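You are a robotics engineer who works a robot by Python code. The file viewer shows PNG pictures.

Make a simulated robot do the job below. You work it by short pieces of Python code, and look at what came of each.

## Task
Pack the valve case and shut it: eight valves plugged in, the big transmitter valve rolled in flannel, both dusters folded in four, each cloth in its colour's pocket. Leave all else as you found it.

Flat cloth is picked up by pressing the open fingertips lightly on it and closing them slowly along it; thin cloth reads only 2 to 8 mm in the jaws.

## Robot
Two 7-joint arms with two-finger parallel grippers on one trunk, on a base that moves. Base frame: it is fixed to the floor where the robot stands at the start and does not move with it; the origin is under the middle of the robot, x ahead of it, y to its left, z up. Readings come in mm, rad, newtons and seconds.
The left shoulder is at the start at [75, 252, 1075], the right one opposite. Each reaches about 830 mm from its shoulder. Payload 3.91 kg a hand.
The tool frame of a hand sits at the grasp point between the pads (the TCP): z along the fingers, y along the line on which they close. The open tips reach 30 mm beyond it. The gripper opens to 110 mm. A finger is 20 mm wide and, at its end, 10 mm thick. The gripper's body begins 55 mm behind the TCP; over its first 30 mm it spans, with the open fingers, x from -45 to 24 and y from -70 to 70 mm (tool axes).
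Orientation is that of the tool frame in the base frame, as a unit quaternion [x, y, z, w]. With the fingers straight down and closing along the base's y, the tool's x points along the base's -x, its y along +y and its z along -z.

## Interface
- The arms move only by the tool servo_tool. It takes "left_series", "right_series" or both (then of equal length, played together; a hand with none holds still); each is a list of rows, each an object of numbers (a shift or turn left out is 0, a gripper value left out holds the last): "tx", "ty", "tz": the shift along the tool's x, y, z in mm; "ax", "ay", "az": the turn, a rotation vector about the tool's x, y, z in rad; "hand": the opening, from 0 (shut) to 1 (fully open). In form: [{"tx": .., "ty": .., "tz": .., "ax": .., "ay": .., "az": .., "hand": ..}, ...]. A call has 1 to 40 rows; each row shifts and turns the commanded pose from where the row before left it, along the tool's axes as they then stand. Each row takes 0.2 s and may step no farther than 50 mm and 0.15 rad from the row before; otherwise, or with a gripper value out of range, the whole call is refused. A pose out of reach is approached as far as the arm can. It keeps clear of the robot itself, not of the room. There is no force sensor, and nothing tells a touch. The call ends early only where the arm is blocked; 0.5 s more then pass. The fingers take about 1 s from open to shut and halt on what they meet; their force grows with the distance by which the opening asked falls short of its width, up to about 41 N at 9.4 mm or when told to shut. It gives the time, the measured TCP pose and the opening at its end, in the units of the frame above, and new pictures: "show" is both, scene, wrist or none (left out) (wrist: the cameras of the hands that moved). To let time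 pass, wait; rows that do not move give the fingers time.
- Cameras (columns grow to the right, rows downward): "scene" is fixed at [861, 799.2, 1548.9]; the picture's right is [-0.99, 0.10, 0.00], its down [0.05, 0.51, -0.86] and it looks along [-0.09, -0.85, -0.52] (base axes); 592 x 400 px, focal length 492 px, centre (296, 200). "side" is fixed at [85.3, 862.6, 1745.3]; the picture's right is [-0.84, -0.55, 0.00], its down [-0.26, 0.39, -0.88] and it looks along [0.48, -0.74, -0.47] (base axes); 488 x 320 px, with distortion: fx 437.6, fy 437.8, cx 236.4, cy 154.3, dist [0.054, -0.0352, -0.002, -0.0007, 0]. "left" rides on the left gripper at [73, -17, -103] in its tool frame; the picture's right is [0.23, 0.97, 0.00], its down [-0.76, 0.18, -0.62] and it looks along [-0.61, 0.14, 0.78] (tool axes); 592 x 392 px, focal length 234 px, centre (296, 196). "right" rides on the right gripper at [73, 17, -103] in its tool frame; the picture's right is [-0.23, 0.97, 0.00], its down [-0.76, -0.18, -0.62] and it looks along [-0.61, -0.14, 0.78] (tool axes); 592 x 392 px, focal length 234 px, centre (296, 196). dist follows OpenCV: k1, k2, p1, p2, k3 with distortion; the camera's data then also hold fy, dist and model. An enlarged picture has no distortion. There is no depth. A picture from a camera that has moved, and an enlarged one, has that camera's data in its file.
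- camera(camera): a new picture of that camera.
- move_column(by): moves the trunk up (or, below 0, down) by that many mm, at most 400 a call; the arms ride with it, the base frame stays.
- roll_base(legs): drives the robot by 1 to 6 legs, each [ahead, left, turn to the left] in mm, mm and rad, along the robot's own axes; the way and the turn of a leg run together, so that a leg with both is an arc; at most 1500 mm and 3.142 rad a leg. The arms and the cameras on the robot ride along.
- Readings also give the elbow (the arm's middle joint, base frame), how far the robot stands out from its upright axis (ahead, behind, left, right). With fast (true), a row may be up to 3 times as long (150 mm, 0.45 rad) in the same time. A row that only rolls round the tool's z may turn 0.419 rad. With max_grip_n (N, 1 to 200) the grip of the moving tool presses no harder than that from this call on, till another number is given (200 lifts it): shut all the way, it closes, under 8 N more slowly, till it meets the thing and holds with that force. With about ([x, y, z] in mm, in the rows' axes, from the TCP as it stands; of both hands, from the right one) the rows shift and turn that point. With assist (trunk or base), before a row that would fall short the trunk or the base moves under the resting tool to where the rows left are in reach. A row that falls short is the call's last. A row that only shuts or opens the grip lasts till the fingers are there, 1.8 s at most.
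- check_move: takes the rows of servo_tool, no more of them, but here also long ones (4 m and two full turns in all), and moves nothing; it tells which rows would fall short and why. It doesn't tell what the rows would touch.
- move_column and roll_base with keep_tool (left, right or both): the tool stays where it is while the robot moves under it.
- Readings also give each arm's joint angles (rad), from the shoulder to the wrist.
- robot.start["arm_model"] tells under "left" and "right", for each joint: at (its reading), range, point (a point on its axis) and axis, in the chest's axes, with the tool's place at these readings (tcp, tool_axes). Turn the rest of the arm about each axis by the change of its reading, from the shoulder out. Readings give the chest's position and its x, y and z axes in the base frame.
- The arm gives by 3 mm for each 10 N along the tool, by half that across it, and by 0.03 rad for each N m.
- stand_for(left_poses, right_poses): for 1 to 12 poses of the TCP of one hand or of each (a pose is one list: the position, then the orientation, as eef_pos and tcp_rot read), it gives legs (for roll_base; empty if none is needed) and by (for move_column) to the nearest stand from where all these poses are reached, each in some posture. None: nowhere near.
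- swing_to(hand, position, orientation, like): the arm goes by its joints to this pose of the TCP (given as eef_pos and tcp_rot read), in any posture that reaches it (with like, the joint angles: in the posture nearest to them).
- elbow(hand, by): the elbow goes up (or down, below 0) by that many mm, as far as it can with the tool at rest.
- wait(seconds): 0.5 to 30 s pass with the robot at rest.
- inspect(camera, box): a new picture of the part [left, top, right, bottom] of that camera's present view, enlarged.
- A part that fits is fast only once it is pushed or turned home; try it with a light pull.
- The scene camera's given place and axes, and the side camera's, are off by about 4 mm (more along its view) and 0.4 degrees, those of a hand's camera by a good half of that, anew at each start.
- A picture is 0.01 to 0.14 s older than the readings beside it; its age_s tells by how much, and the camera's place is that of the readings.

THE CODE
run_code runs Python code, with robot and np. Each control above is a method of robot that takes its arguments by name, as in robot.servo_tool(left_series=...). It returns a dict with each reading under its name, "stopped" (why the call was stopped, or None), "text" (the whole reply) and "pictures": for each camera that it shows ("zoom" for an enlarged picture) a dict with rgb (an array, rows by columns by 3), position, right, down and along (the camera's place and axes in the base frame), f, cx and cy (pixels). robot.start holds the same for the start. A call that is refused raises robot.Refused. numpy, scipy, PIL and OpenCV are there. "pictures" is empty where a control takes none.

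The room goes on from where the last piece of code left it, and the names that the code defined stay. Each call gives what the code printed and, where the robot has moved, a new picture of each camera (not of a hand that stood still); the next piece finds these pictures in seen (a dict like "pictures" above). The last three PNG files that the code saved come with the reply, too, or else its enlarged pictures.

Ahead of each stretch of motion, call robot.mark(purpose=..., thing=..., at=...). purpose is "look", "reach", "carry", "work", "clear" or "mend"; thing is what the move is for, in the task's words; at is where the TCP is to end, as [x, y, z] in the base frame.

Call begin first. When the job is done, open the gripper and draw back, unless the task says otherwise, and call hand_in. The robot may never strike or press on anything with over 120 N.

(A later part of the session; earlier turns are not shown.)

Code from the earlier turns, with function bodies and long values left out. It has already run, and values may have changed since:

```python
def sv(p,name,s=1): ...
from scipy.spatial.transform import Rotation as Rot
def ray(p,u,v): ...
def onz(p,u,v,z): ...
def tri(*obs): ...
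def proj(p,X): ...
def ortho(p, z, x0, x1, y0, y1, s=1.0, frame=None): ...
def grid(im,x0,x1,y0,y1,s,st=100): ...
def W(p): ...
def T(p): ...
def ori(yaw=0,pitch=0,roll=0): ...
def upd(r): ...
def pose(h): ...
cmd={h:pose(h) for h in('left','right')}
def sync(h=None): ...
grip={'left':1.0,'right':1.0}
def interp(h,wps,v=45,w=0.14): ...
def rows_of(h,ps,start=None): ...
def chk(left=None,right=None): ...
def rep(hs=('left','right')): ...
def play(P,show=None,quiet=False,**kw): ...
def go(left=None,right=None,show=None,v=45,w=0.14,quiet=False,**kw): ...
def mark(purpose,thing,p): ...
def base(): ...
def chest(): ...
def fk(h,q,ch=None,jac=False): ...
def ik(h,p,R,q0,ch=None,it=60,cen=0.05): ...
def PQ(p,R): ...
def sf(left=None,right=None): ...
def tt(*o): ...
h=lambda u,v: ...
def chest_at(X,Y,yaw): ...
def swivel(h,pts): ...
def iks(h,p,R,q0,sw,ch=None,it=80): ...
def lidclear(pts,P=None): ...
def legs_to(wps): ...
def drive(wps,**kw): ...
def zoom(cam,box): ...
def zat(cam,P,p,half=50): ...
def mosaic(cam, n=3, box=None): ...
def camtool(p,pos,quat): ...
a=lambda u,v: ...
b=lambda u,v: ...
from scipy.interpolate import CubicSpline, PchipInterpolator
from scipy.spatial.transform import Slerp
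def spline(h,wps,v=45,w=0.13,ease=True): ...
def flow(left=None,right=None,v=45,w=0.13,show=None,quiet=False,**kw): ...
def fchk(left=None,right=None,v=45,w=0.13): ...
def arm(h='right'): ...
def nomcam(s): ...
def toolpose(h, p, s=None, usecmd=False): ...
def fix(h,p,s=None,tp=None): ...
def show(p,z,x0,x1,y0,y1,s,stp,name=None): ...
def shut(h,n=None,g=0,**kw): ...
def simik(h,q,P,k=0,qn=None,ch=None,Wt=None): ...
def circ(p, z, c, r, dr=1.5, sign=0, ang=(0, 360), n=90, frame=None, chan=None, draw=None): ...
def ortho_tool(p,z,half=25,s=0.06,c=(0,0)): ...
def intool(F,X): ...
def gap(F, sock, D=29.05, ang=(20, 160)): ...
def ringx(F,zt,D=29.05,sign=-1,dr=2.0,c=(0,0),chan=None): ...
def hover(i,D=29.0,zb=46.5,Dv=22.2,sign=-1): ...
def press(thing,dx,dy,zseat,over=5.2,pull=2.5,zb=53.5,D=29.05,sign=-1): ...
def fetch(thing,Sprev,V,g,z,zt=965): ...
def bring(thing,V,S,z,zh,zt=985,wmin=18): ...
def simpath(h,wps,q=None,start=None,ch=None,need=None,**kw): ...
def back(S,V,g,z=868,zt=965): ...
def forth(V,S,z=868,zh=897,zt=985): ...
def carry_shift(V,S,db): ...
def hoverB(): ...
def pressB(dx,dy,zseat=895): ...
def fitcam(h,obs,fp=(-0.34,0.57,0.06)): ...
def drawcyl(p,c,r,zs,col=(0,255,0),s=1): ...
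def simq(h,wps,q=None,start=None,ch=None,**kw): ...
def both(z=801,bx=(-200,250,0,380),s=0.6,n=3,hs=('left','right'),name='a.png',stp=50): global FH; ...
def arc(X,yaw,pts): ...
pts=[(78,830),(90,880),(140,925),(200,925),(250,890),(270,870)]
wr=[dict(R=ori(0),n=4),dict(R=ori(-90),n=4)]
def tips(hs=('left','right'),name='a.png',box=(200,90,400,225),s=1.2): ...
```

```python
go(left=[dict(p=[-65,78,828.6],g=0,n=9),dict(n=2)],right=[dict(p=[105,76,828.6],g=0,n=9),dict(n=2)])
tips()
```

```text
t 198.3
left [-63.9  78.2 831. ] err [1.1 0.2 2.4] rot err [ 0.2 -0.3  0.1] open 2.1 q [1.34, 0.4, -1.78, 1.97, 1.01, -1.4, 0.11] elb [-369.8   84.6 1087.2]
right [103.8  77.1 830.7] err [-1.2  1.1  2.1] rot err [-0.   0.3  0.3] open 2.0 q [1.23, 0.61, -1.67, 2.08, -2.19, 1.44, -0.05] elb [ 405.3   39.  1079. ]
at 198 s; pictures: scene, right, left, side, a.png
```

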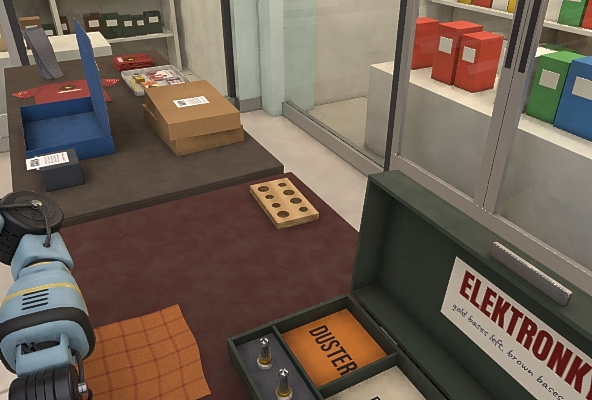

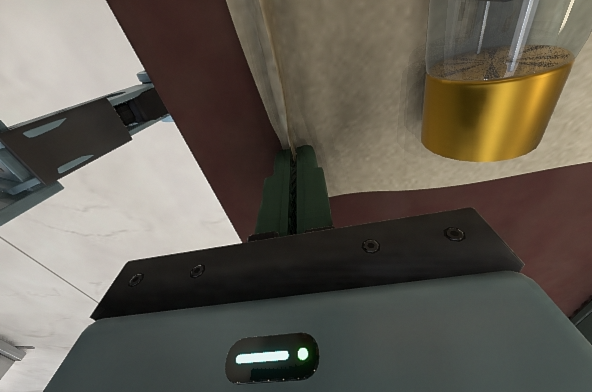

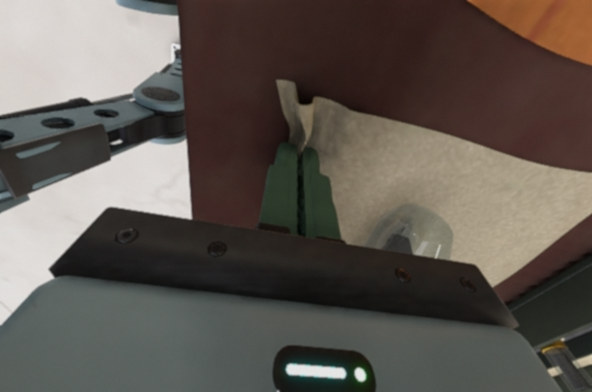

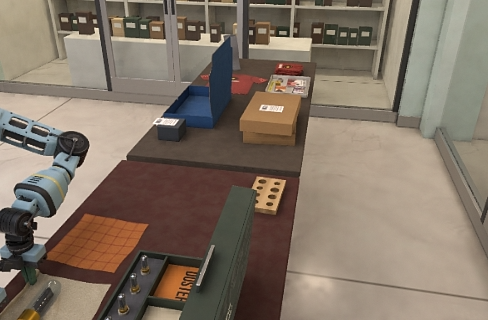

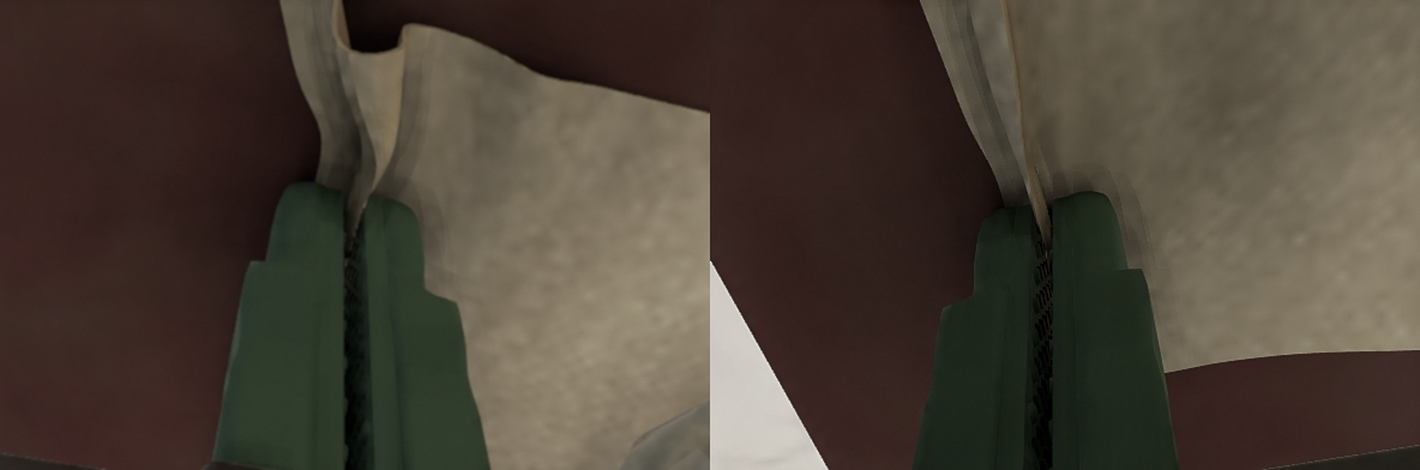

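```python
both(801,(-150,200,0,380),0.5,name='a.png')
sv(np.hstack([show(FH[h],826,-100,150,100,250,0.4,25) for h in('left','right')]),'b.png')
def cylY(F,X,z=826.5,r=25,y0=120,y1=240):
    # tangent rays to a cylinder along X: returns nothing but the camera's place for hand work
    return T(F['position'])
print([cylY(FH[h],0) for h in FH])
```

```text
[array([-136.5,   60.4,  931.9]), array([ 28.7,  93. , 935. ])]
at 198 s; pictures: a.png, b.png
```

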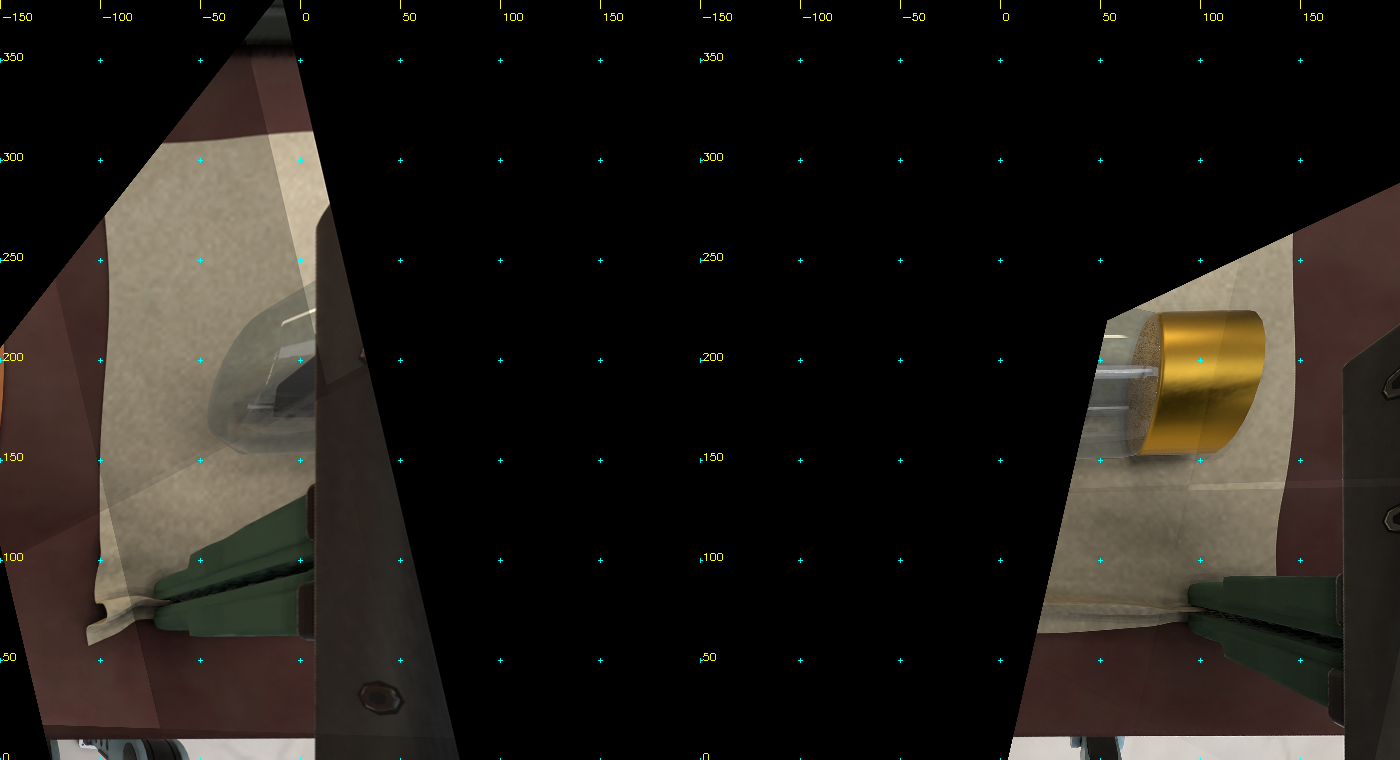

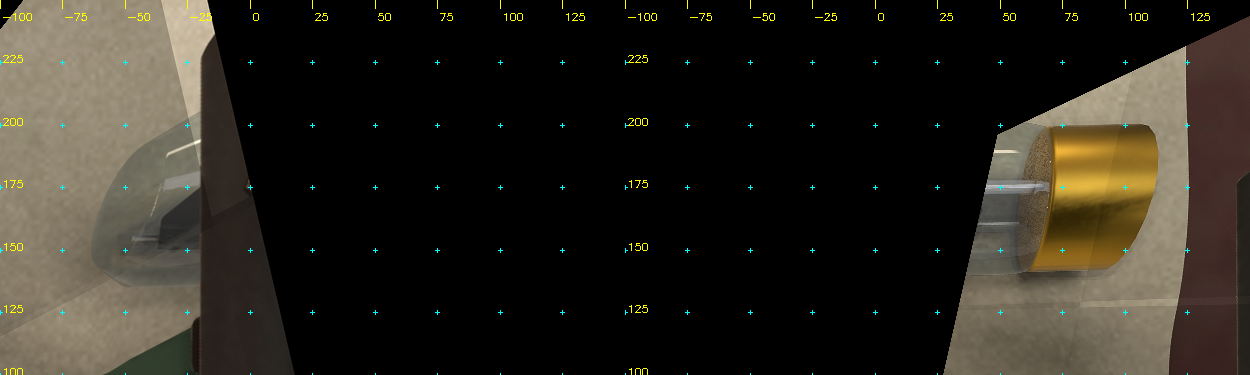

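```python
def two(pts,XL,XR,RL=None,RR=None,dyR=0):
    L=[];R=[]
    for e in pts:
        y,z=e[:2];k=dict(e[2]) if len(e)>2 else {}
        L.append(dict(p=[XL,y,z+30],**k));R.append(dict(p=[XR,y+dyR,z+30],**k))
    return dict(left=L,right=R)
def flow2(left,right,v=45,w=0.13,**kw):
    # both hands on the same timing
    A=spline('left',left,v,w);B=spline('right',right,v,w);n=max(len(A),len(B))
    def res(h,P):
        if len(P)==n: return P
        Q=[(cmd[h][0],cmd[h][1],grip[h])]+P;s=np.linspace(0,1,len(Q));u=np.linspace(0,1,n+1)[1:]
        sl=Slerp(s,Rot.from_matrix(np.array([q[1] for q in Q])));f=PchipInterpolator(s,np.array([q[0] for q in Q]))
        return [(f(x),sl(x).as_matrix(),float(np.interp(x,s,[q[2] for q in Q]))) for x in u]
    return play({'left':res('left',A),'right':res('right',B)},**kw)
a=two([(82,818),(93,841),(116,864),(141,872),(162,868),(180,861,dict(v=12)),(208,857,dict(v=8))],-65,105,dyR=-1)
assert fchk(**a,v=20)
mark('work','flannel',[-65,208,887]);flow2(**a,v=20)
tips(box=(100,0,520,280));sv(zoom('side',[0,240,120,320]),'b.png',1.4)
```

```text
13 rows: every row is in reach
t 201.4
left [-64.8 207.2 886.7] err [ 0.2 -0.8 -0.3] rot err [ 0.  -0.3  0.1] open 2.1 q [1.49, 0.35, -1.64, 1.64, 1.26, -1.41, -0.24] elb [-352.3  105.6 1134.7]
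right [105.  206.4 887.7] err [-0.  -0.6  0.7] rot err [-0.   0.3  0.3] open 2.0 q [1.41, 0.53, -1.54, 1.74, -1.93, 1.46, -0.36] elb [ 381.    78.8 1119.7]
at 201 s; pictures: scene, right, left, side, a.png, b.png
```

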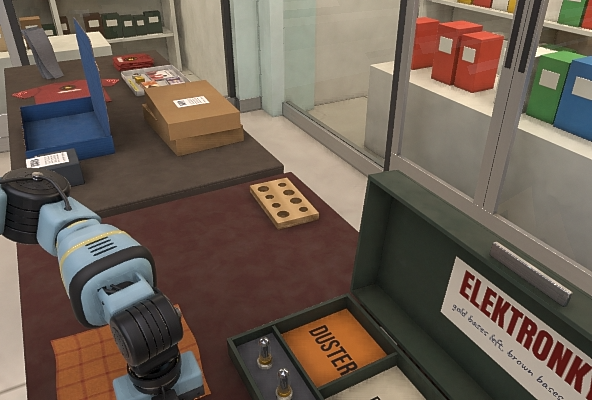

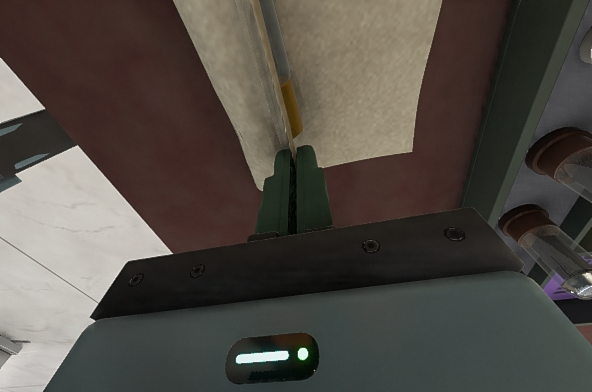

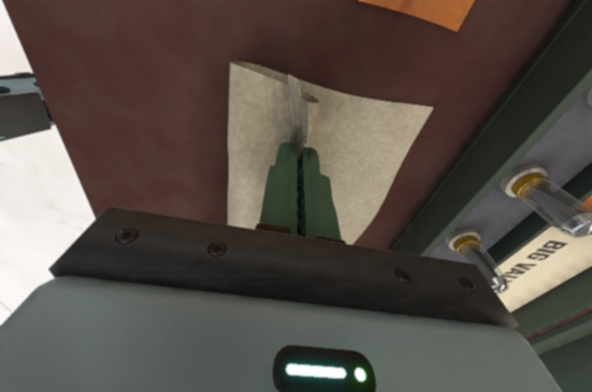

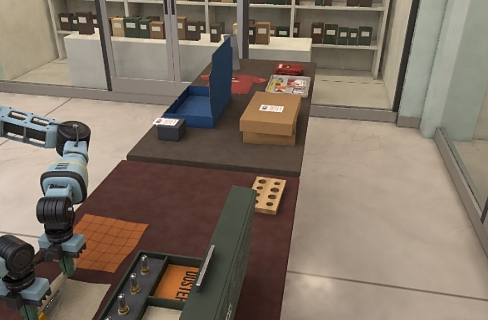

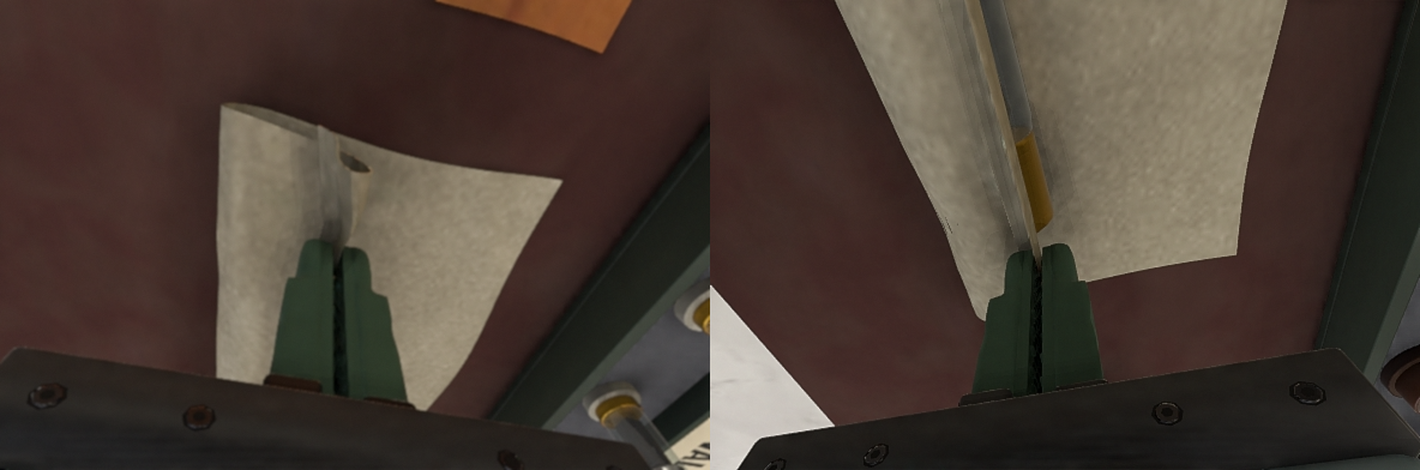

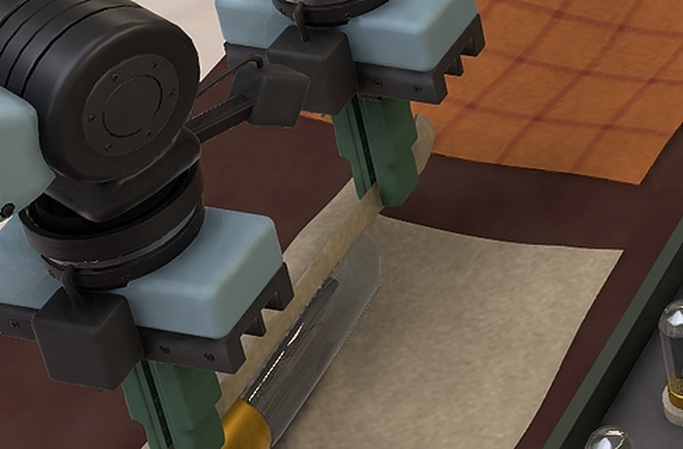

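```python
both(826,(-150,200,100,350),0.5,name='a.png',stp=25)
sv(np.hstack([show(FH[h],801,-150,200,100,370,0.7,50) for h in FH]),'b.png')
```

```text
at 201 s; pictures: a.png, b.png
```

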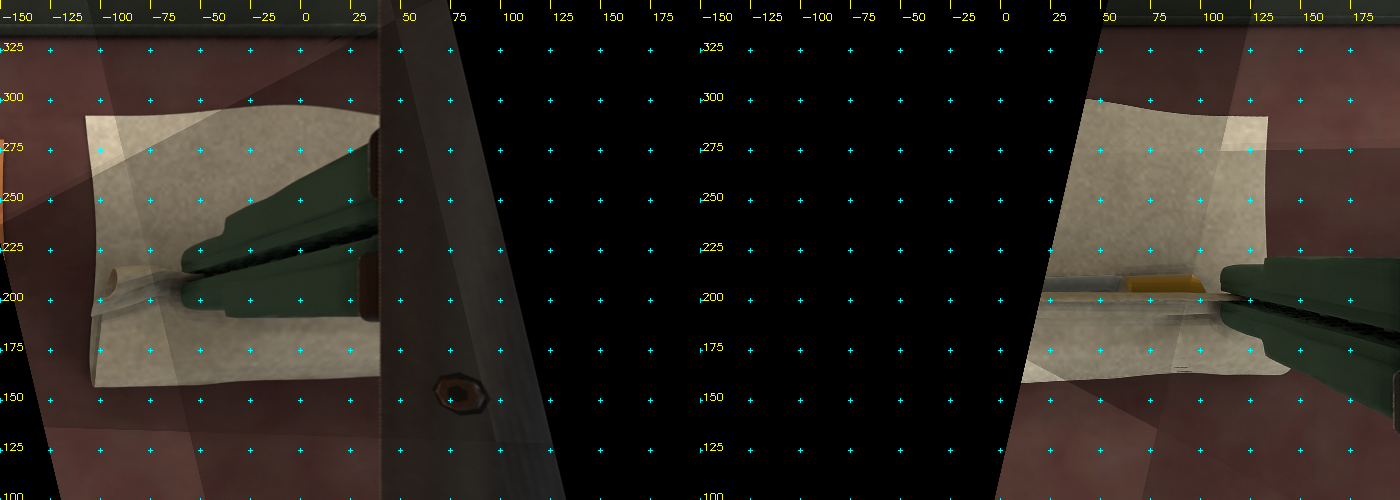

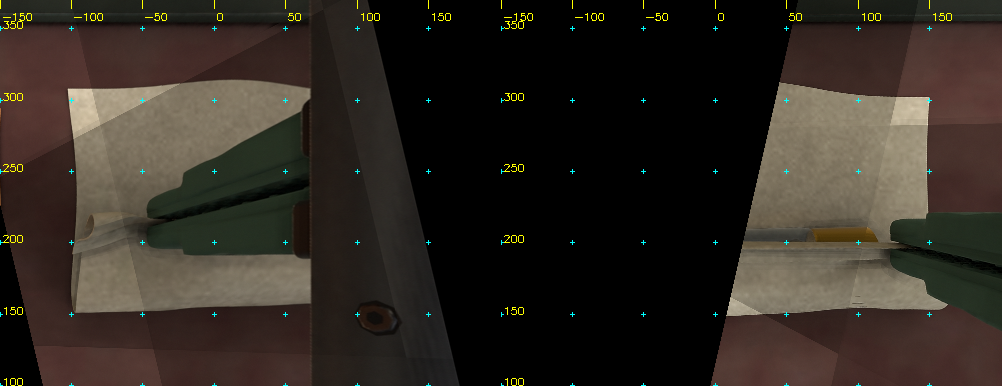

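```python
mark('clear','flannel',[-65,235,935])
def W2(y,z,g,n): return dict(left=[dict(p=[-65,y,z],g=g,n=n)],right=[dict(p=[105,y-1,z],g=g,n=n)])
seq=[(214,886,12,3),(226,886,30,3),(240,890,36,2),(238,925,40,2)]
go(left=[W2(*s)['left'][0] for s in seq],right=[W2(*s)['right'][0] for s in seq])
tips(box=(100,0,520,280));sv(zoom('side',[0,240,120,320]),'b.png',1.4)
```

```text
t 203.9
left [-64.4 237.3 925.9] err [ 0.6 -0.7  0.9] rot err [-0.1  0.1  0.1] open 40.0 q [1.55, 0.34, -1.59, 1.57, 1.32, -1.47, -0.31] elb [-346.8  112.8 1152.6]
right [104.1 236.5 923.3] err [-0.9 -0.5 -1.7] rot err [-0.3  0.1  0.3] open 40.3 q [1.47, 0.5, -1.49, 1.66, -1.86, 1.52, -0.42] elb [ 372.4   88.  1141. ]
at 204 s; pictures: scene, right, left, side, a.png, b.png
```

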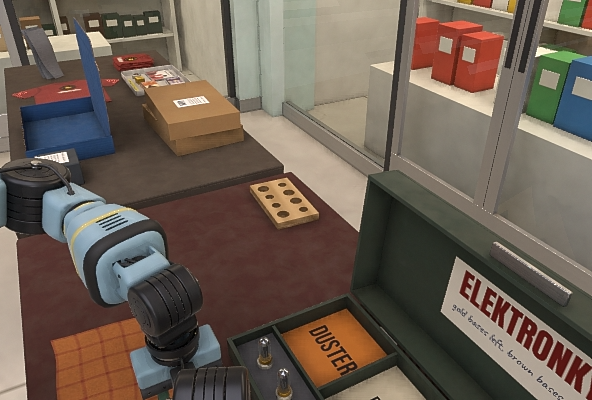

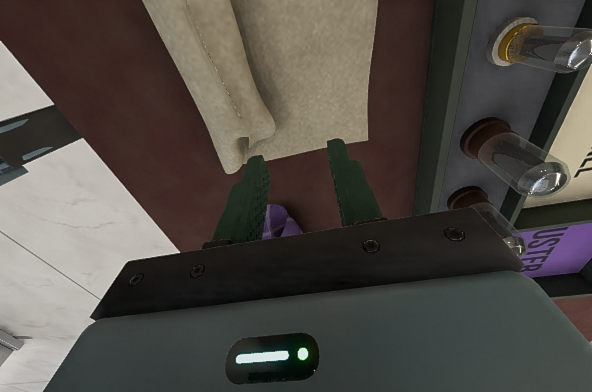

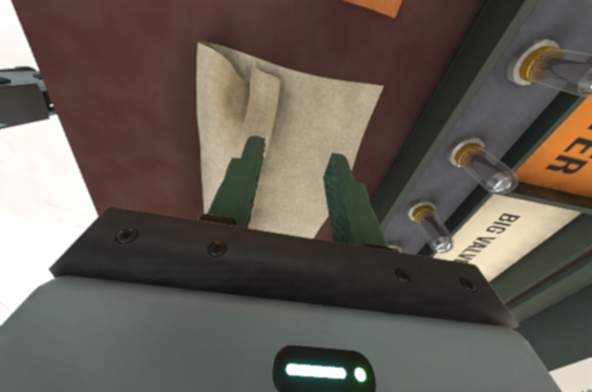

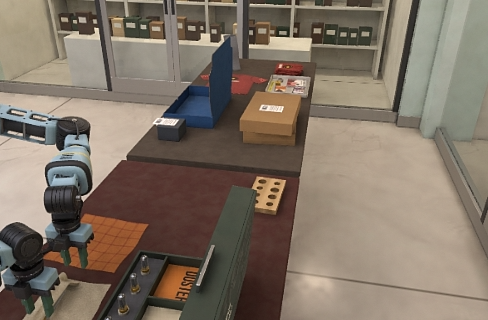

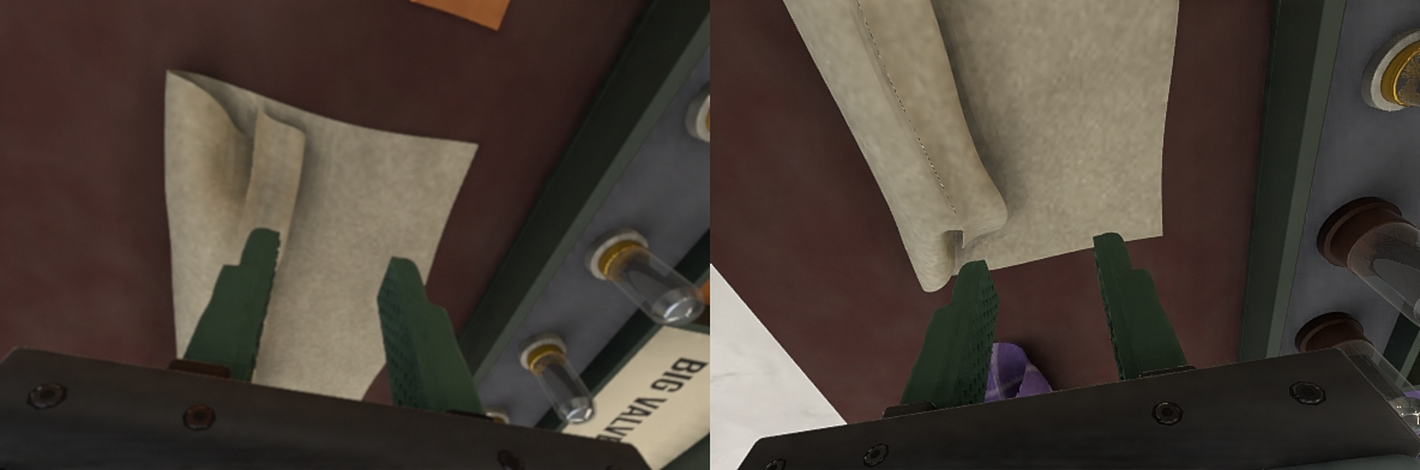

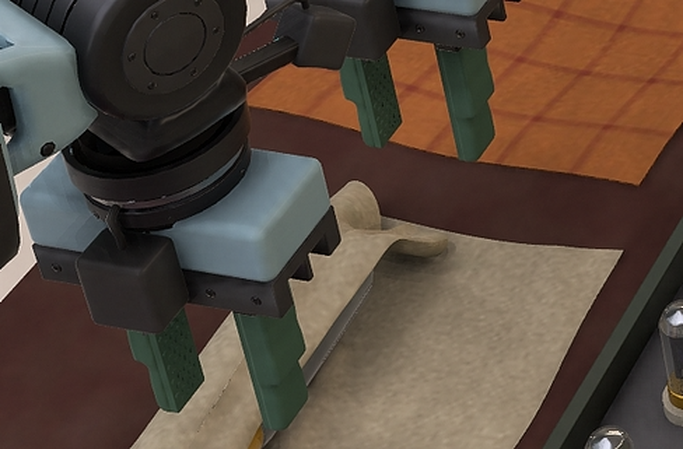

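```python
both(845,(-150,200,120,330),0.45,n=4,name='a.png',stp=25)
sv(zoom('left',[180,30,310,140]),'b.png',1.4);sv(zoom('right',[170,70,310,185]),'c.png',1.4)
```

```text
at 204 s; pictures: a.png, b.png, c.png
```

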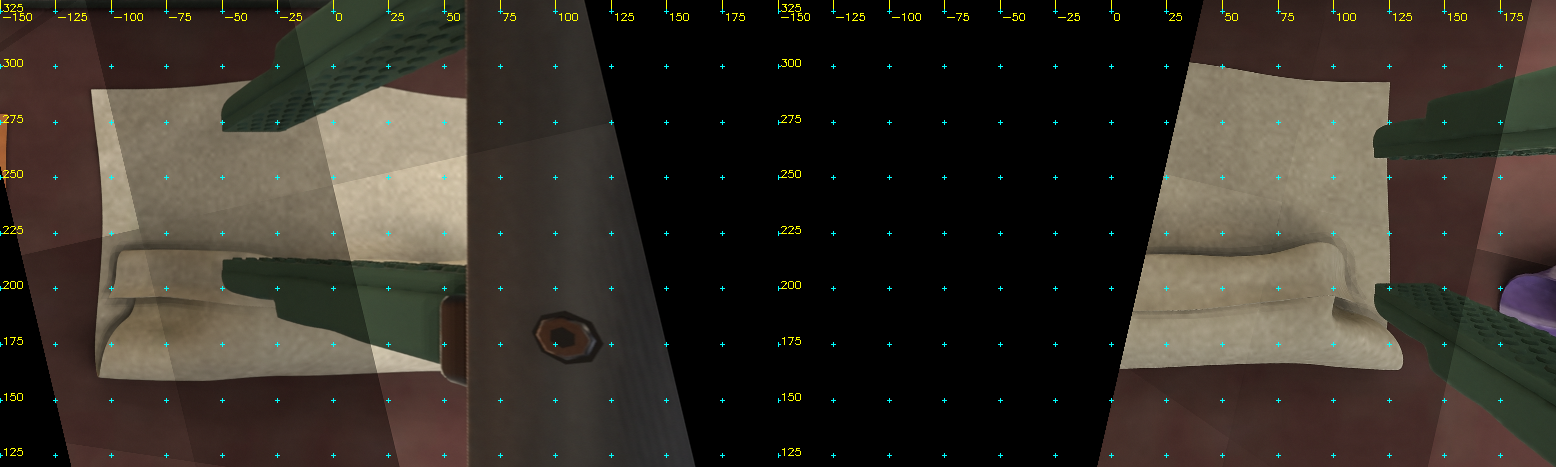

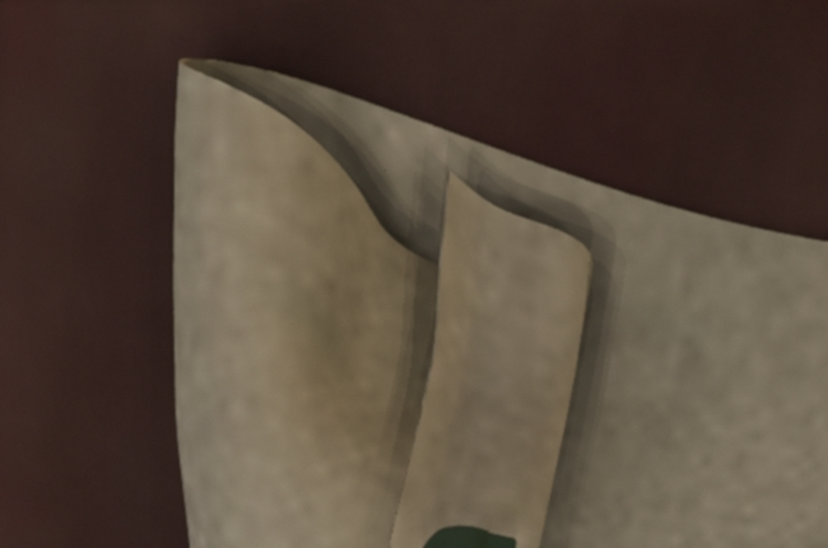

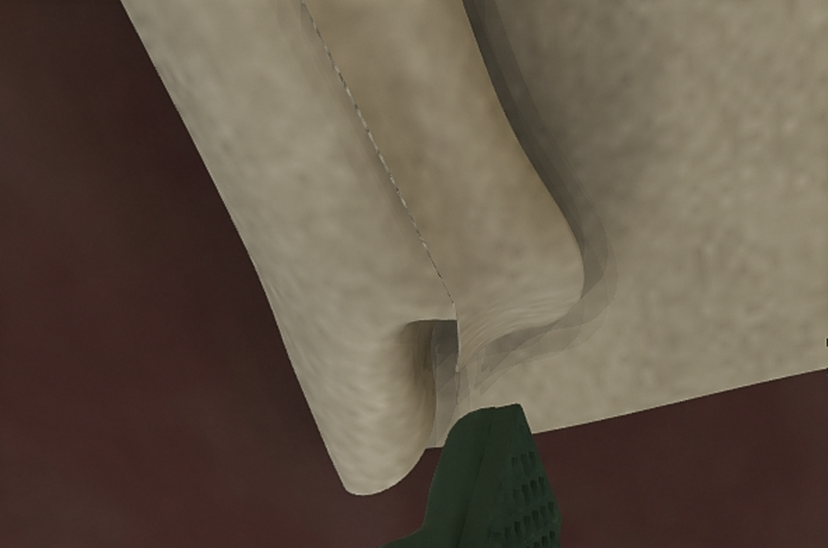

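```python
def stroke(Y0,X=20,zc=827,R=26.5,rr=26,t0=-45,t1=45,w=8.5,pre=2.3,rise=0,step=11):
    pts=[];t0,t1=np.radians([t0,t1])
    for t in np.linspace(t0,0,20): Yc=Y0+rr*(t-t0);pts.append((Yc+R*np.sin(t)-w,zc+R*np.cos(t)))
    Y1=Yc+2*w
    for t in np.linspace(0,t1,20): Yc=Y1+rr*t;pts.append((Yc+R*np.sin(t)+w,zc+R*np.cos(t)))
    pts=np.array(pts);s=np.r_[0,np.cumsum(np.linalg.norm(np.diff(pts,axis=0),axis=1))];n=int(np.ceil(s[-1]/step));u=np.linspace(0,s[-1],n+1)
    y=np.interp(u,s,pts[:,0]);z=np.interp(u,s,pts[:,1])+30-pre+rise*np.clip(2*u/s[-1]-1,0,1)
    print('roll ends at',round(Yc,1));return [np.array([X,a,b]) for a,b in zip(y,z)]
sk=stroke(187,X=16,rise=1.0)
wl=[dict(p=[-130,235,945],R=ori(-90,10)),dict(p=[-200,235,940],R=ori(-90,20))]
wr=[dict(p=[70,195,935],R=ori(-45),g=60),dict(p=sk[0]+[0,-4,22],R=ori(0),g=72),dict(p=sk[0]+[0,0,3],v=12)]
assert fchk(left=wl,right=wr+[dict(p=p) for p in sk])
mark('work','big transmitter valve in flannel',sk[-1])
P={'left':spline('left',wl),'right':spline('right',wr)}
P['right']+=[(p,ori(0),72/110) for p in [sk[0]]+sk+[sk[-1]]]
play(P)
sv(np.hstack([zoom('left',[150,60,420,240])['rgb'],zoom('right',[100,0,500,265])['rgb']]),'a.png',1.2);sv(zoom('side',[0,240,120,320]),'b.png',1.2)
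```

```text
roll ends at 244.8
18 rows: every row is in reach
t 210.0
left [-197.9  234.   939.8] err [ 2.1 -1.  -0.2] rot err [-0.1  0.1 -0.1] open 40.0 q [1.44, 0.84, -1.43, 1.78, 1.52, -1.21, -0.68] elb [-491.    29.4 1151.2]
right [ 15.8 272.9 874.4] err [-0.2  0.8 -0. ] rot err [-0.3  0.1  0.2] open 72.1 q [1.5, 0.18, -1.65, 1.26, -1.81, 1.36, -2.03] elb [ 270.4  116.1 1135. ]
at 210 s; pictures: scene, right, left, side, a.png, b.png
```

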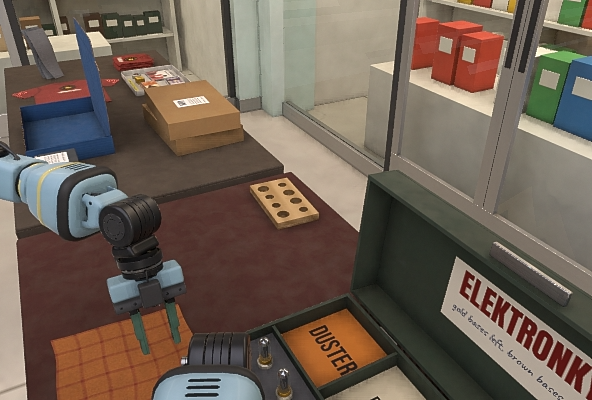

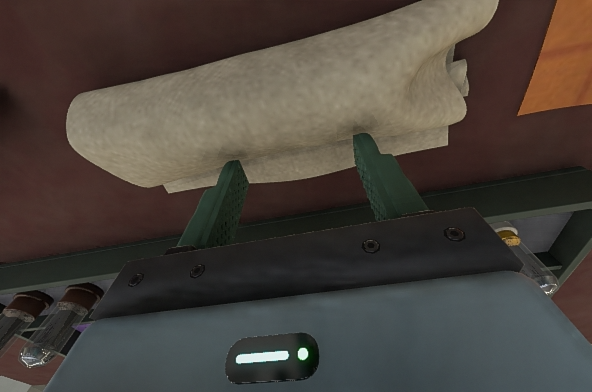

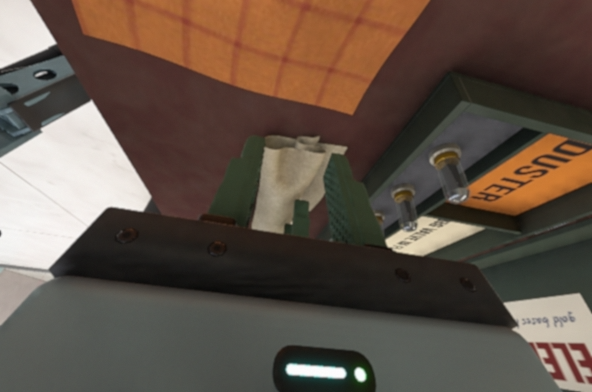

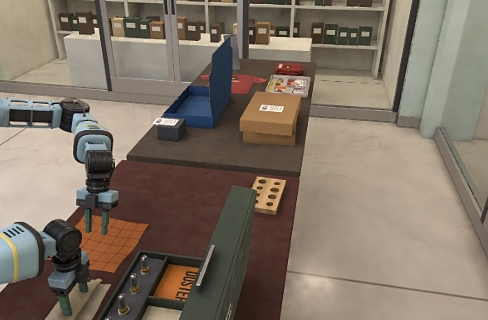

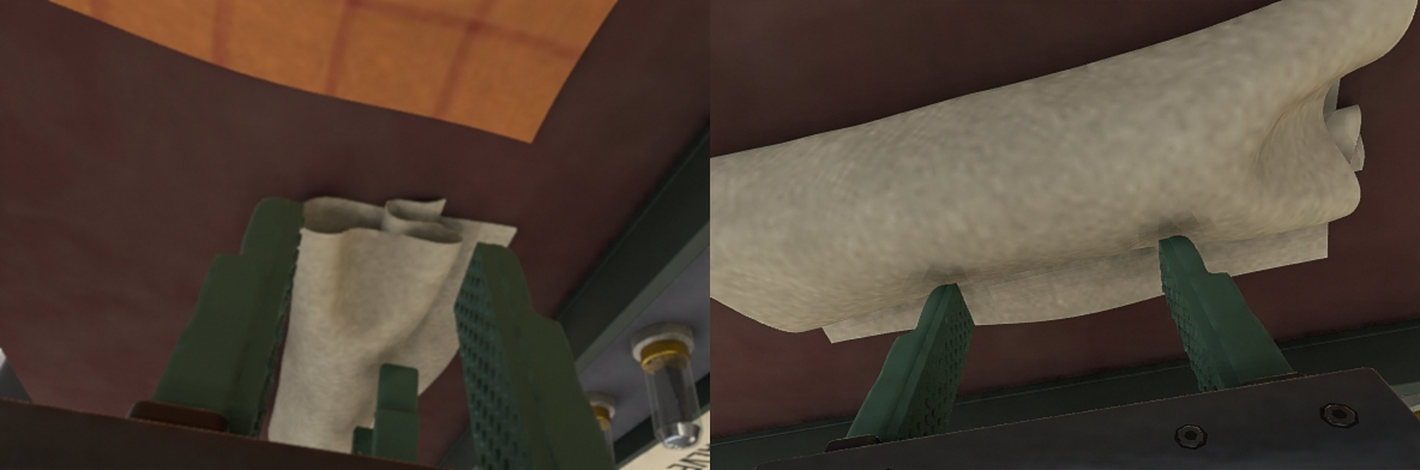

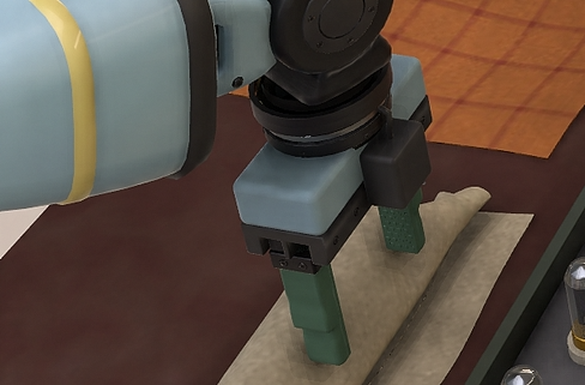

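```python
FR_=fix('right',mosaic('right',3,(0,0,592,270)));print(T(FR_['position']))
sv(np.vstack([show(FR_,827,-150,200,170,320,0.35,25),show(FR_,801,-150,200,170,340,0.35,25)]),'a.png')
sv(zoom('left',[250,120,360,193]),'b.png',1.4);sv(zoom('side',[35,272,115,320]),'c.png',1.4)
```

```text
[ -0.3 198.3 978.5]
at 210 s; pictures: a.png, b.png, c.png
```

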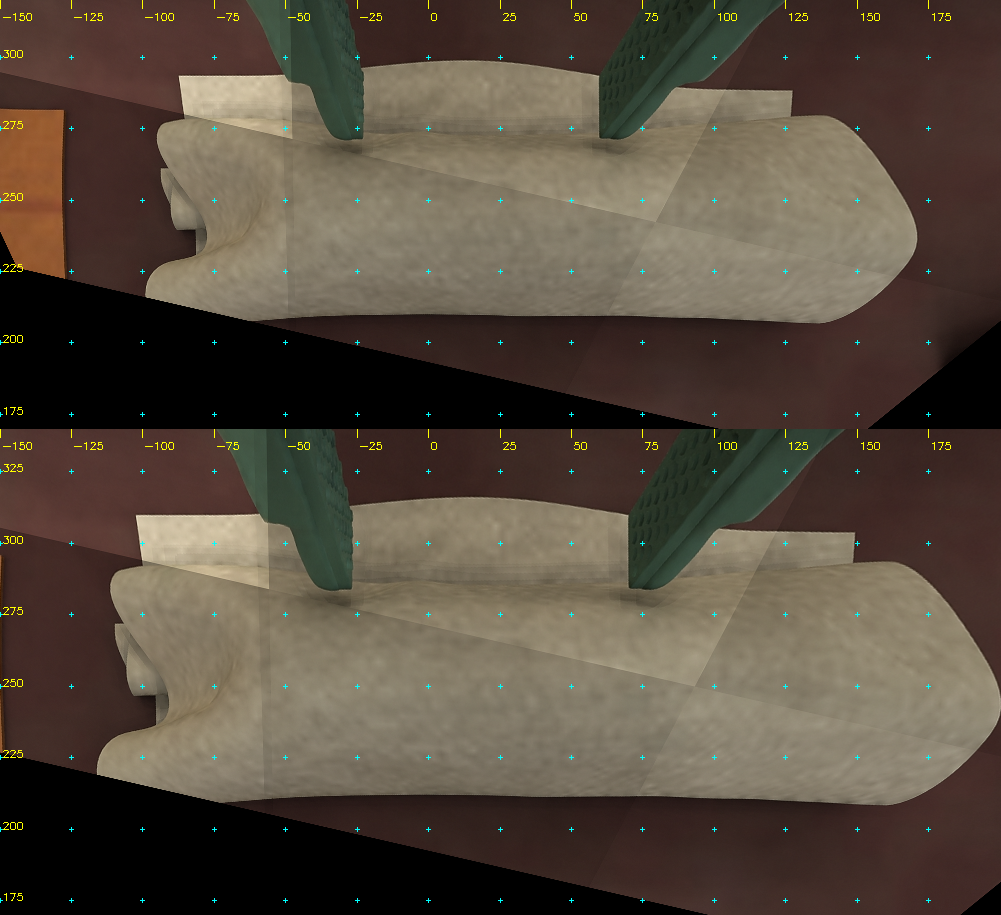

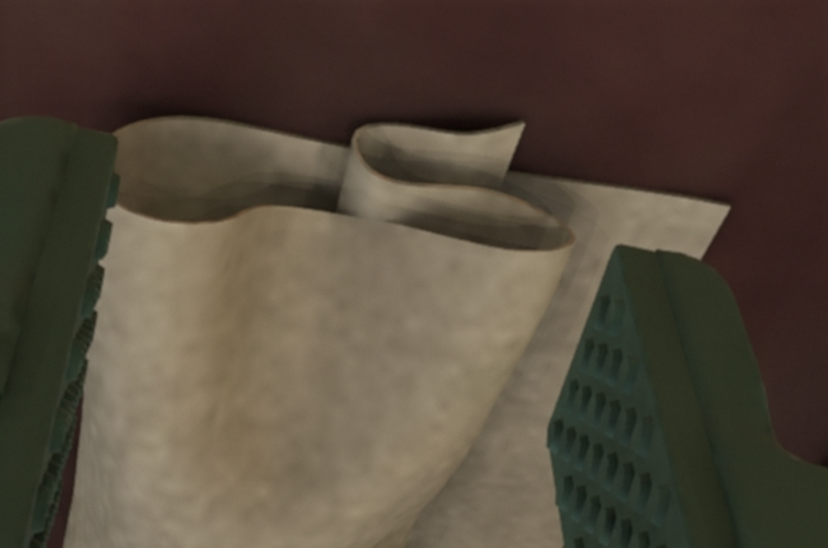

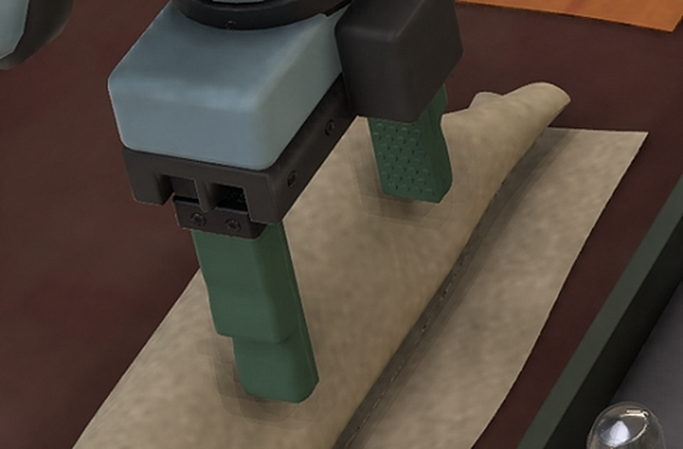

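```python
sk=stroke(240,X=16,zc=828,t0=-48,t1=46,pre=2.8,rise=0.5)
p=cmd['right'][0]
wr=[dict(p=p+[0,2,16]),dict(p=[16,245,899]),dict(p=sk[0]+[0,-3,17]),dict(p=sk[0]+[0,0,3],v=12)]
mark('work','big transmitter valve in flannel',sk[-1])
P={'right':spline('right',wr,v=25)+[(p,ori(0),72/110) for p in [sk[0]]+sk+[sk[-1]]]}
play(P)
FR_=fix('right',mosaic('right',3,(0,0,592,270)));print(T(FR_['position']))
sv(show(FR_,828,-150,200,220,370,0.35,25),'a.png')
sv(zoom('left',[250,100,400,200]),'b.png',1.3);sv(zoom('side',[35,260,125,320]),'c.png',1.3)
```

```text
roll ends at 299.7
t 214.2
right [ 16.5 329.  871.5] err [ 0.5  1.7 -2.6] rot err [-0.3  0.1  0.2] open 72.1 q [1.51, 0.06, -1.62, 0.92, -1.76, 1.35, -2.26] elb [ 226.   118.6 1137.8]
[ -0.1 254.  976.8]
at 215 s; pictures: scene, right, side, a.png, b.png, c.png
```

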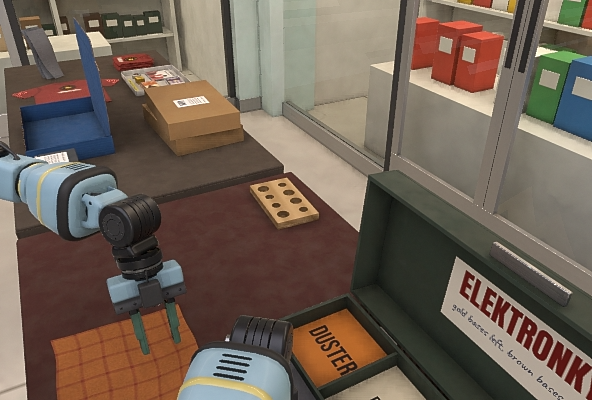

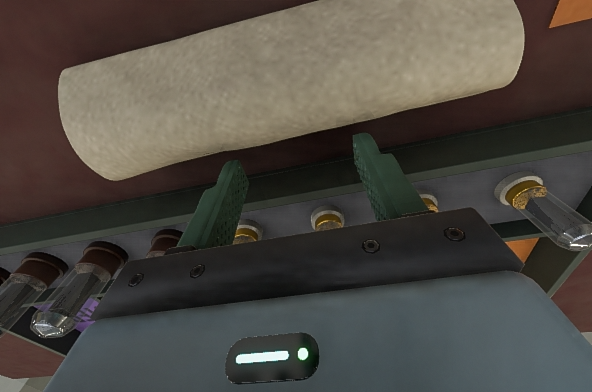

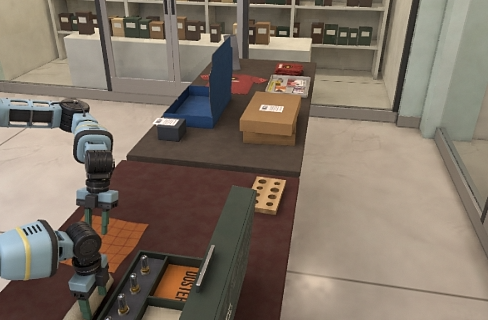

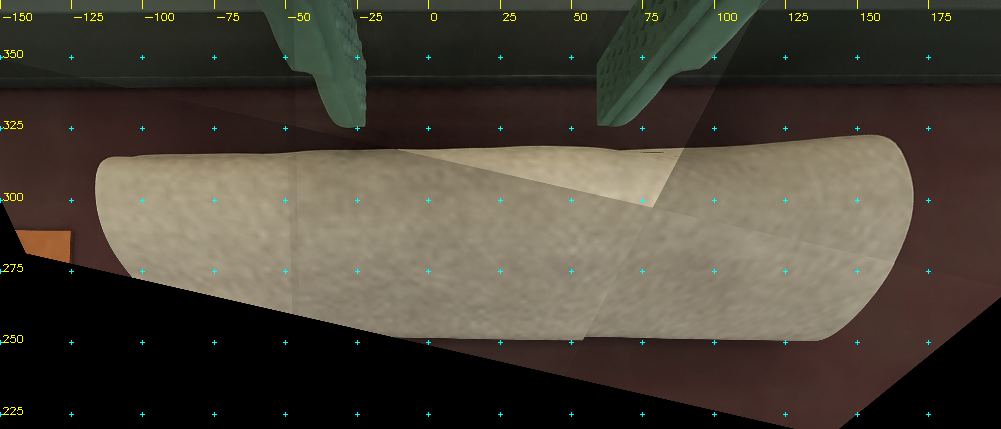

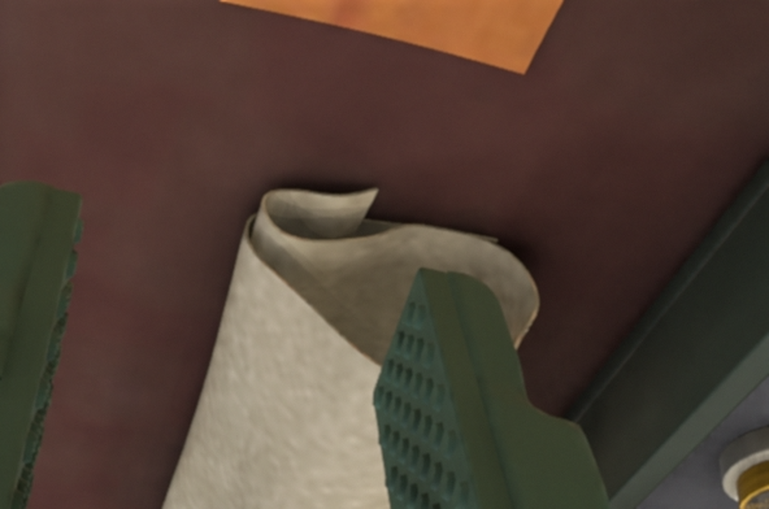

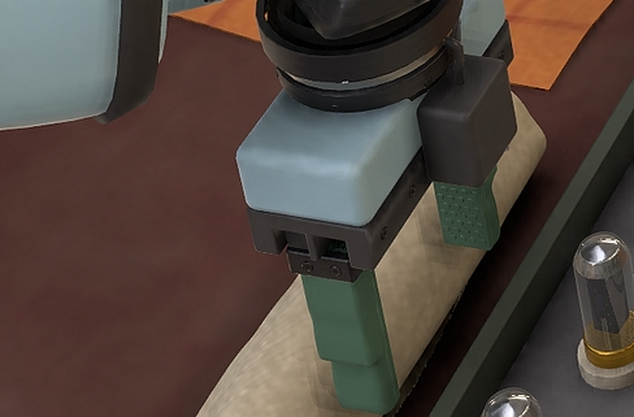

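```python
sk=stroke(283,X=16,zc=828,t0=-42,t1=1,w=8.5,pre=3,step=7)
sk=[q_ for q_ in sk if q_[1]<304.5];print(np.array(sk)[[0,-1]])
p=cmd['right'][0]
wr=[dict(p=p+[0,0,18]),dict(p=[16,300,901]),dict(p=sk[0]+[0,-4,17]),dict(p=sk[0]+[0,0,3],v=12)]
mark('work','big transmitter valve in flannel',sk[-1])
P={'right':spline('right',wr,v=25)+[(p,ori(0),72/110) for p in [sk[0]]+sk+[sk[-1]]]}
play(P)
FR_=fix('right',mosaic('right',3,(0,0,592,270)));print(T(FR_['position']))
sv(show(FR_,828,-150,200,240,370,0.35,25),'a.png')
sv(zoom('left',[250,100,400,200]),'b.png',1.3)
```

```text
roll ends at 319.5
[[ 16.  256.8 874.7]
 [ 16.  302.1 881.5]]
t 218.2
right [ 15.9 303.  880.7] err [-0.1  0.9 -0.8] rot err [-0.2  0.   0.1] open 72.1 q [1.52, 0.13, -1.64, 1.11, -1.78, 1.36, -2.14] elb [ 252.1  118.3 1142. ]
[ -1.1 227.9 985.6]
at 218 s; pictures: scene, right, side, a.png, b.png
```

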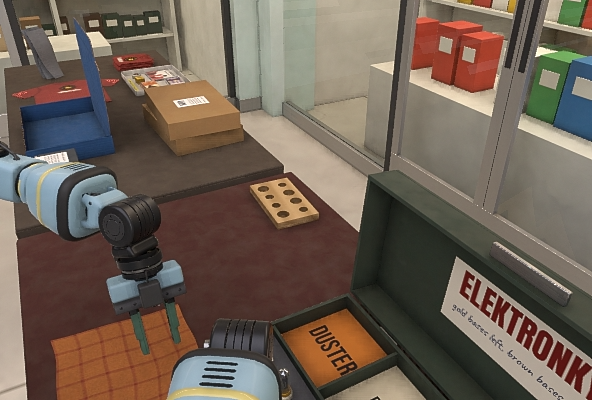

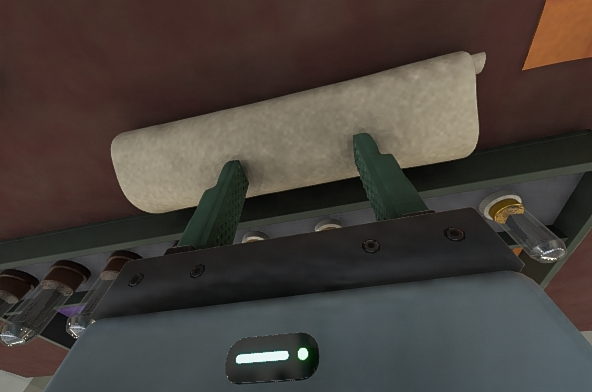

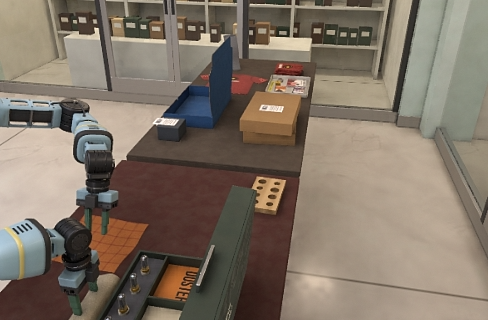

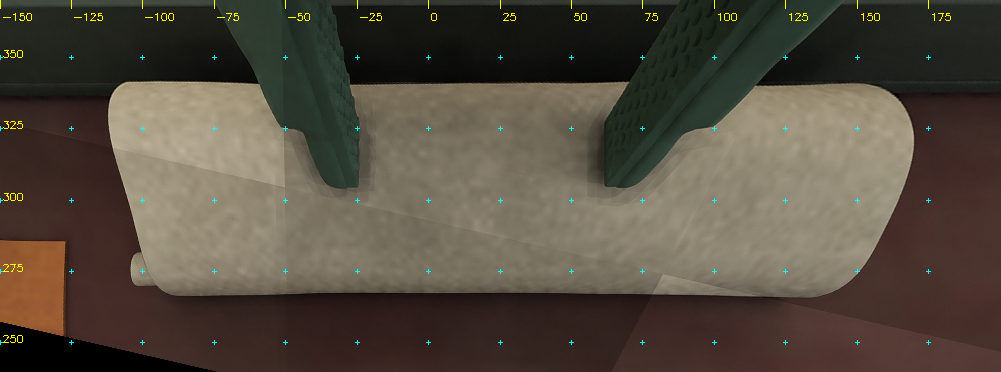

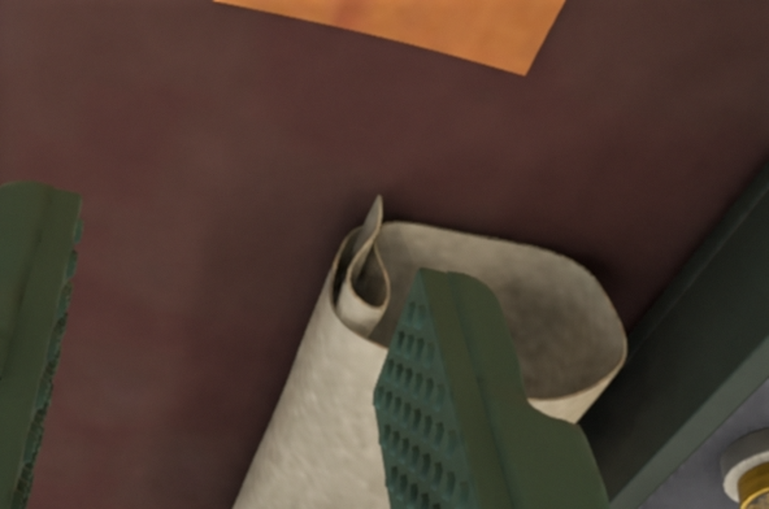

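```python
Rr=ori(-90,0,-15);print(np.round(Rr[:,2],2))
ax=np.array([28,300,826.]);pg=ax-19*Rr[:,2];pre=pg-55*Rr[:,2]
p=cmd['right'][0]
wr=[dict(p=p+[0,0,22],v=20),dict(p=pre+[0,0,8],R=ori(-60,0,-8),g=73),dict(p=pre,R=Rr)]
wl=[dict(p=[-250,235,960],R=ori(-90,25))]
assert fchk(left=wl,right=wr+[dict(p=pg)])
mark('reach','big transmitter valve in flannel',pg);flow(right=wr)
FR_=fix('right',mosaic('right',3,(0,0,592,270)));print(T(FR_['position']))
sv(show(FR_,826,-80,200,220,380,0.35,25),'a.png')
```

```text
[-0.   0.3 -1. ]
16 rows: every row is in reach
t 221.6
right [ 28.6 281.6 895.3] err [ 0.6  0.8 -2.2] rot err [ 0.   0.2 -0.3] open 72.1 q [1.45, 0.29, -1.56, 1.51, -2.16, 1.38, -0.3] elb [ 306.8  106.2 1126.2]
[ -47.1  271.3 1000.4]
at 222 s; pictures: scene, right, side, a.png
```

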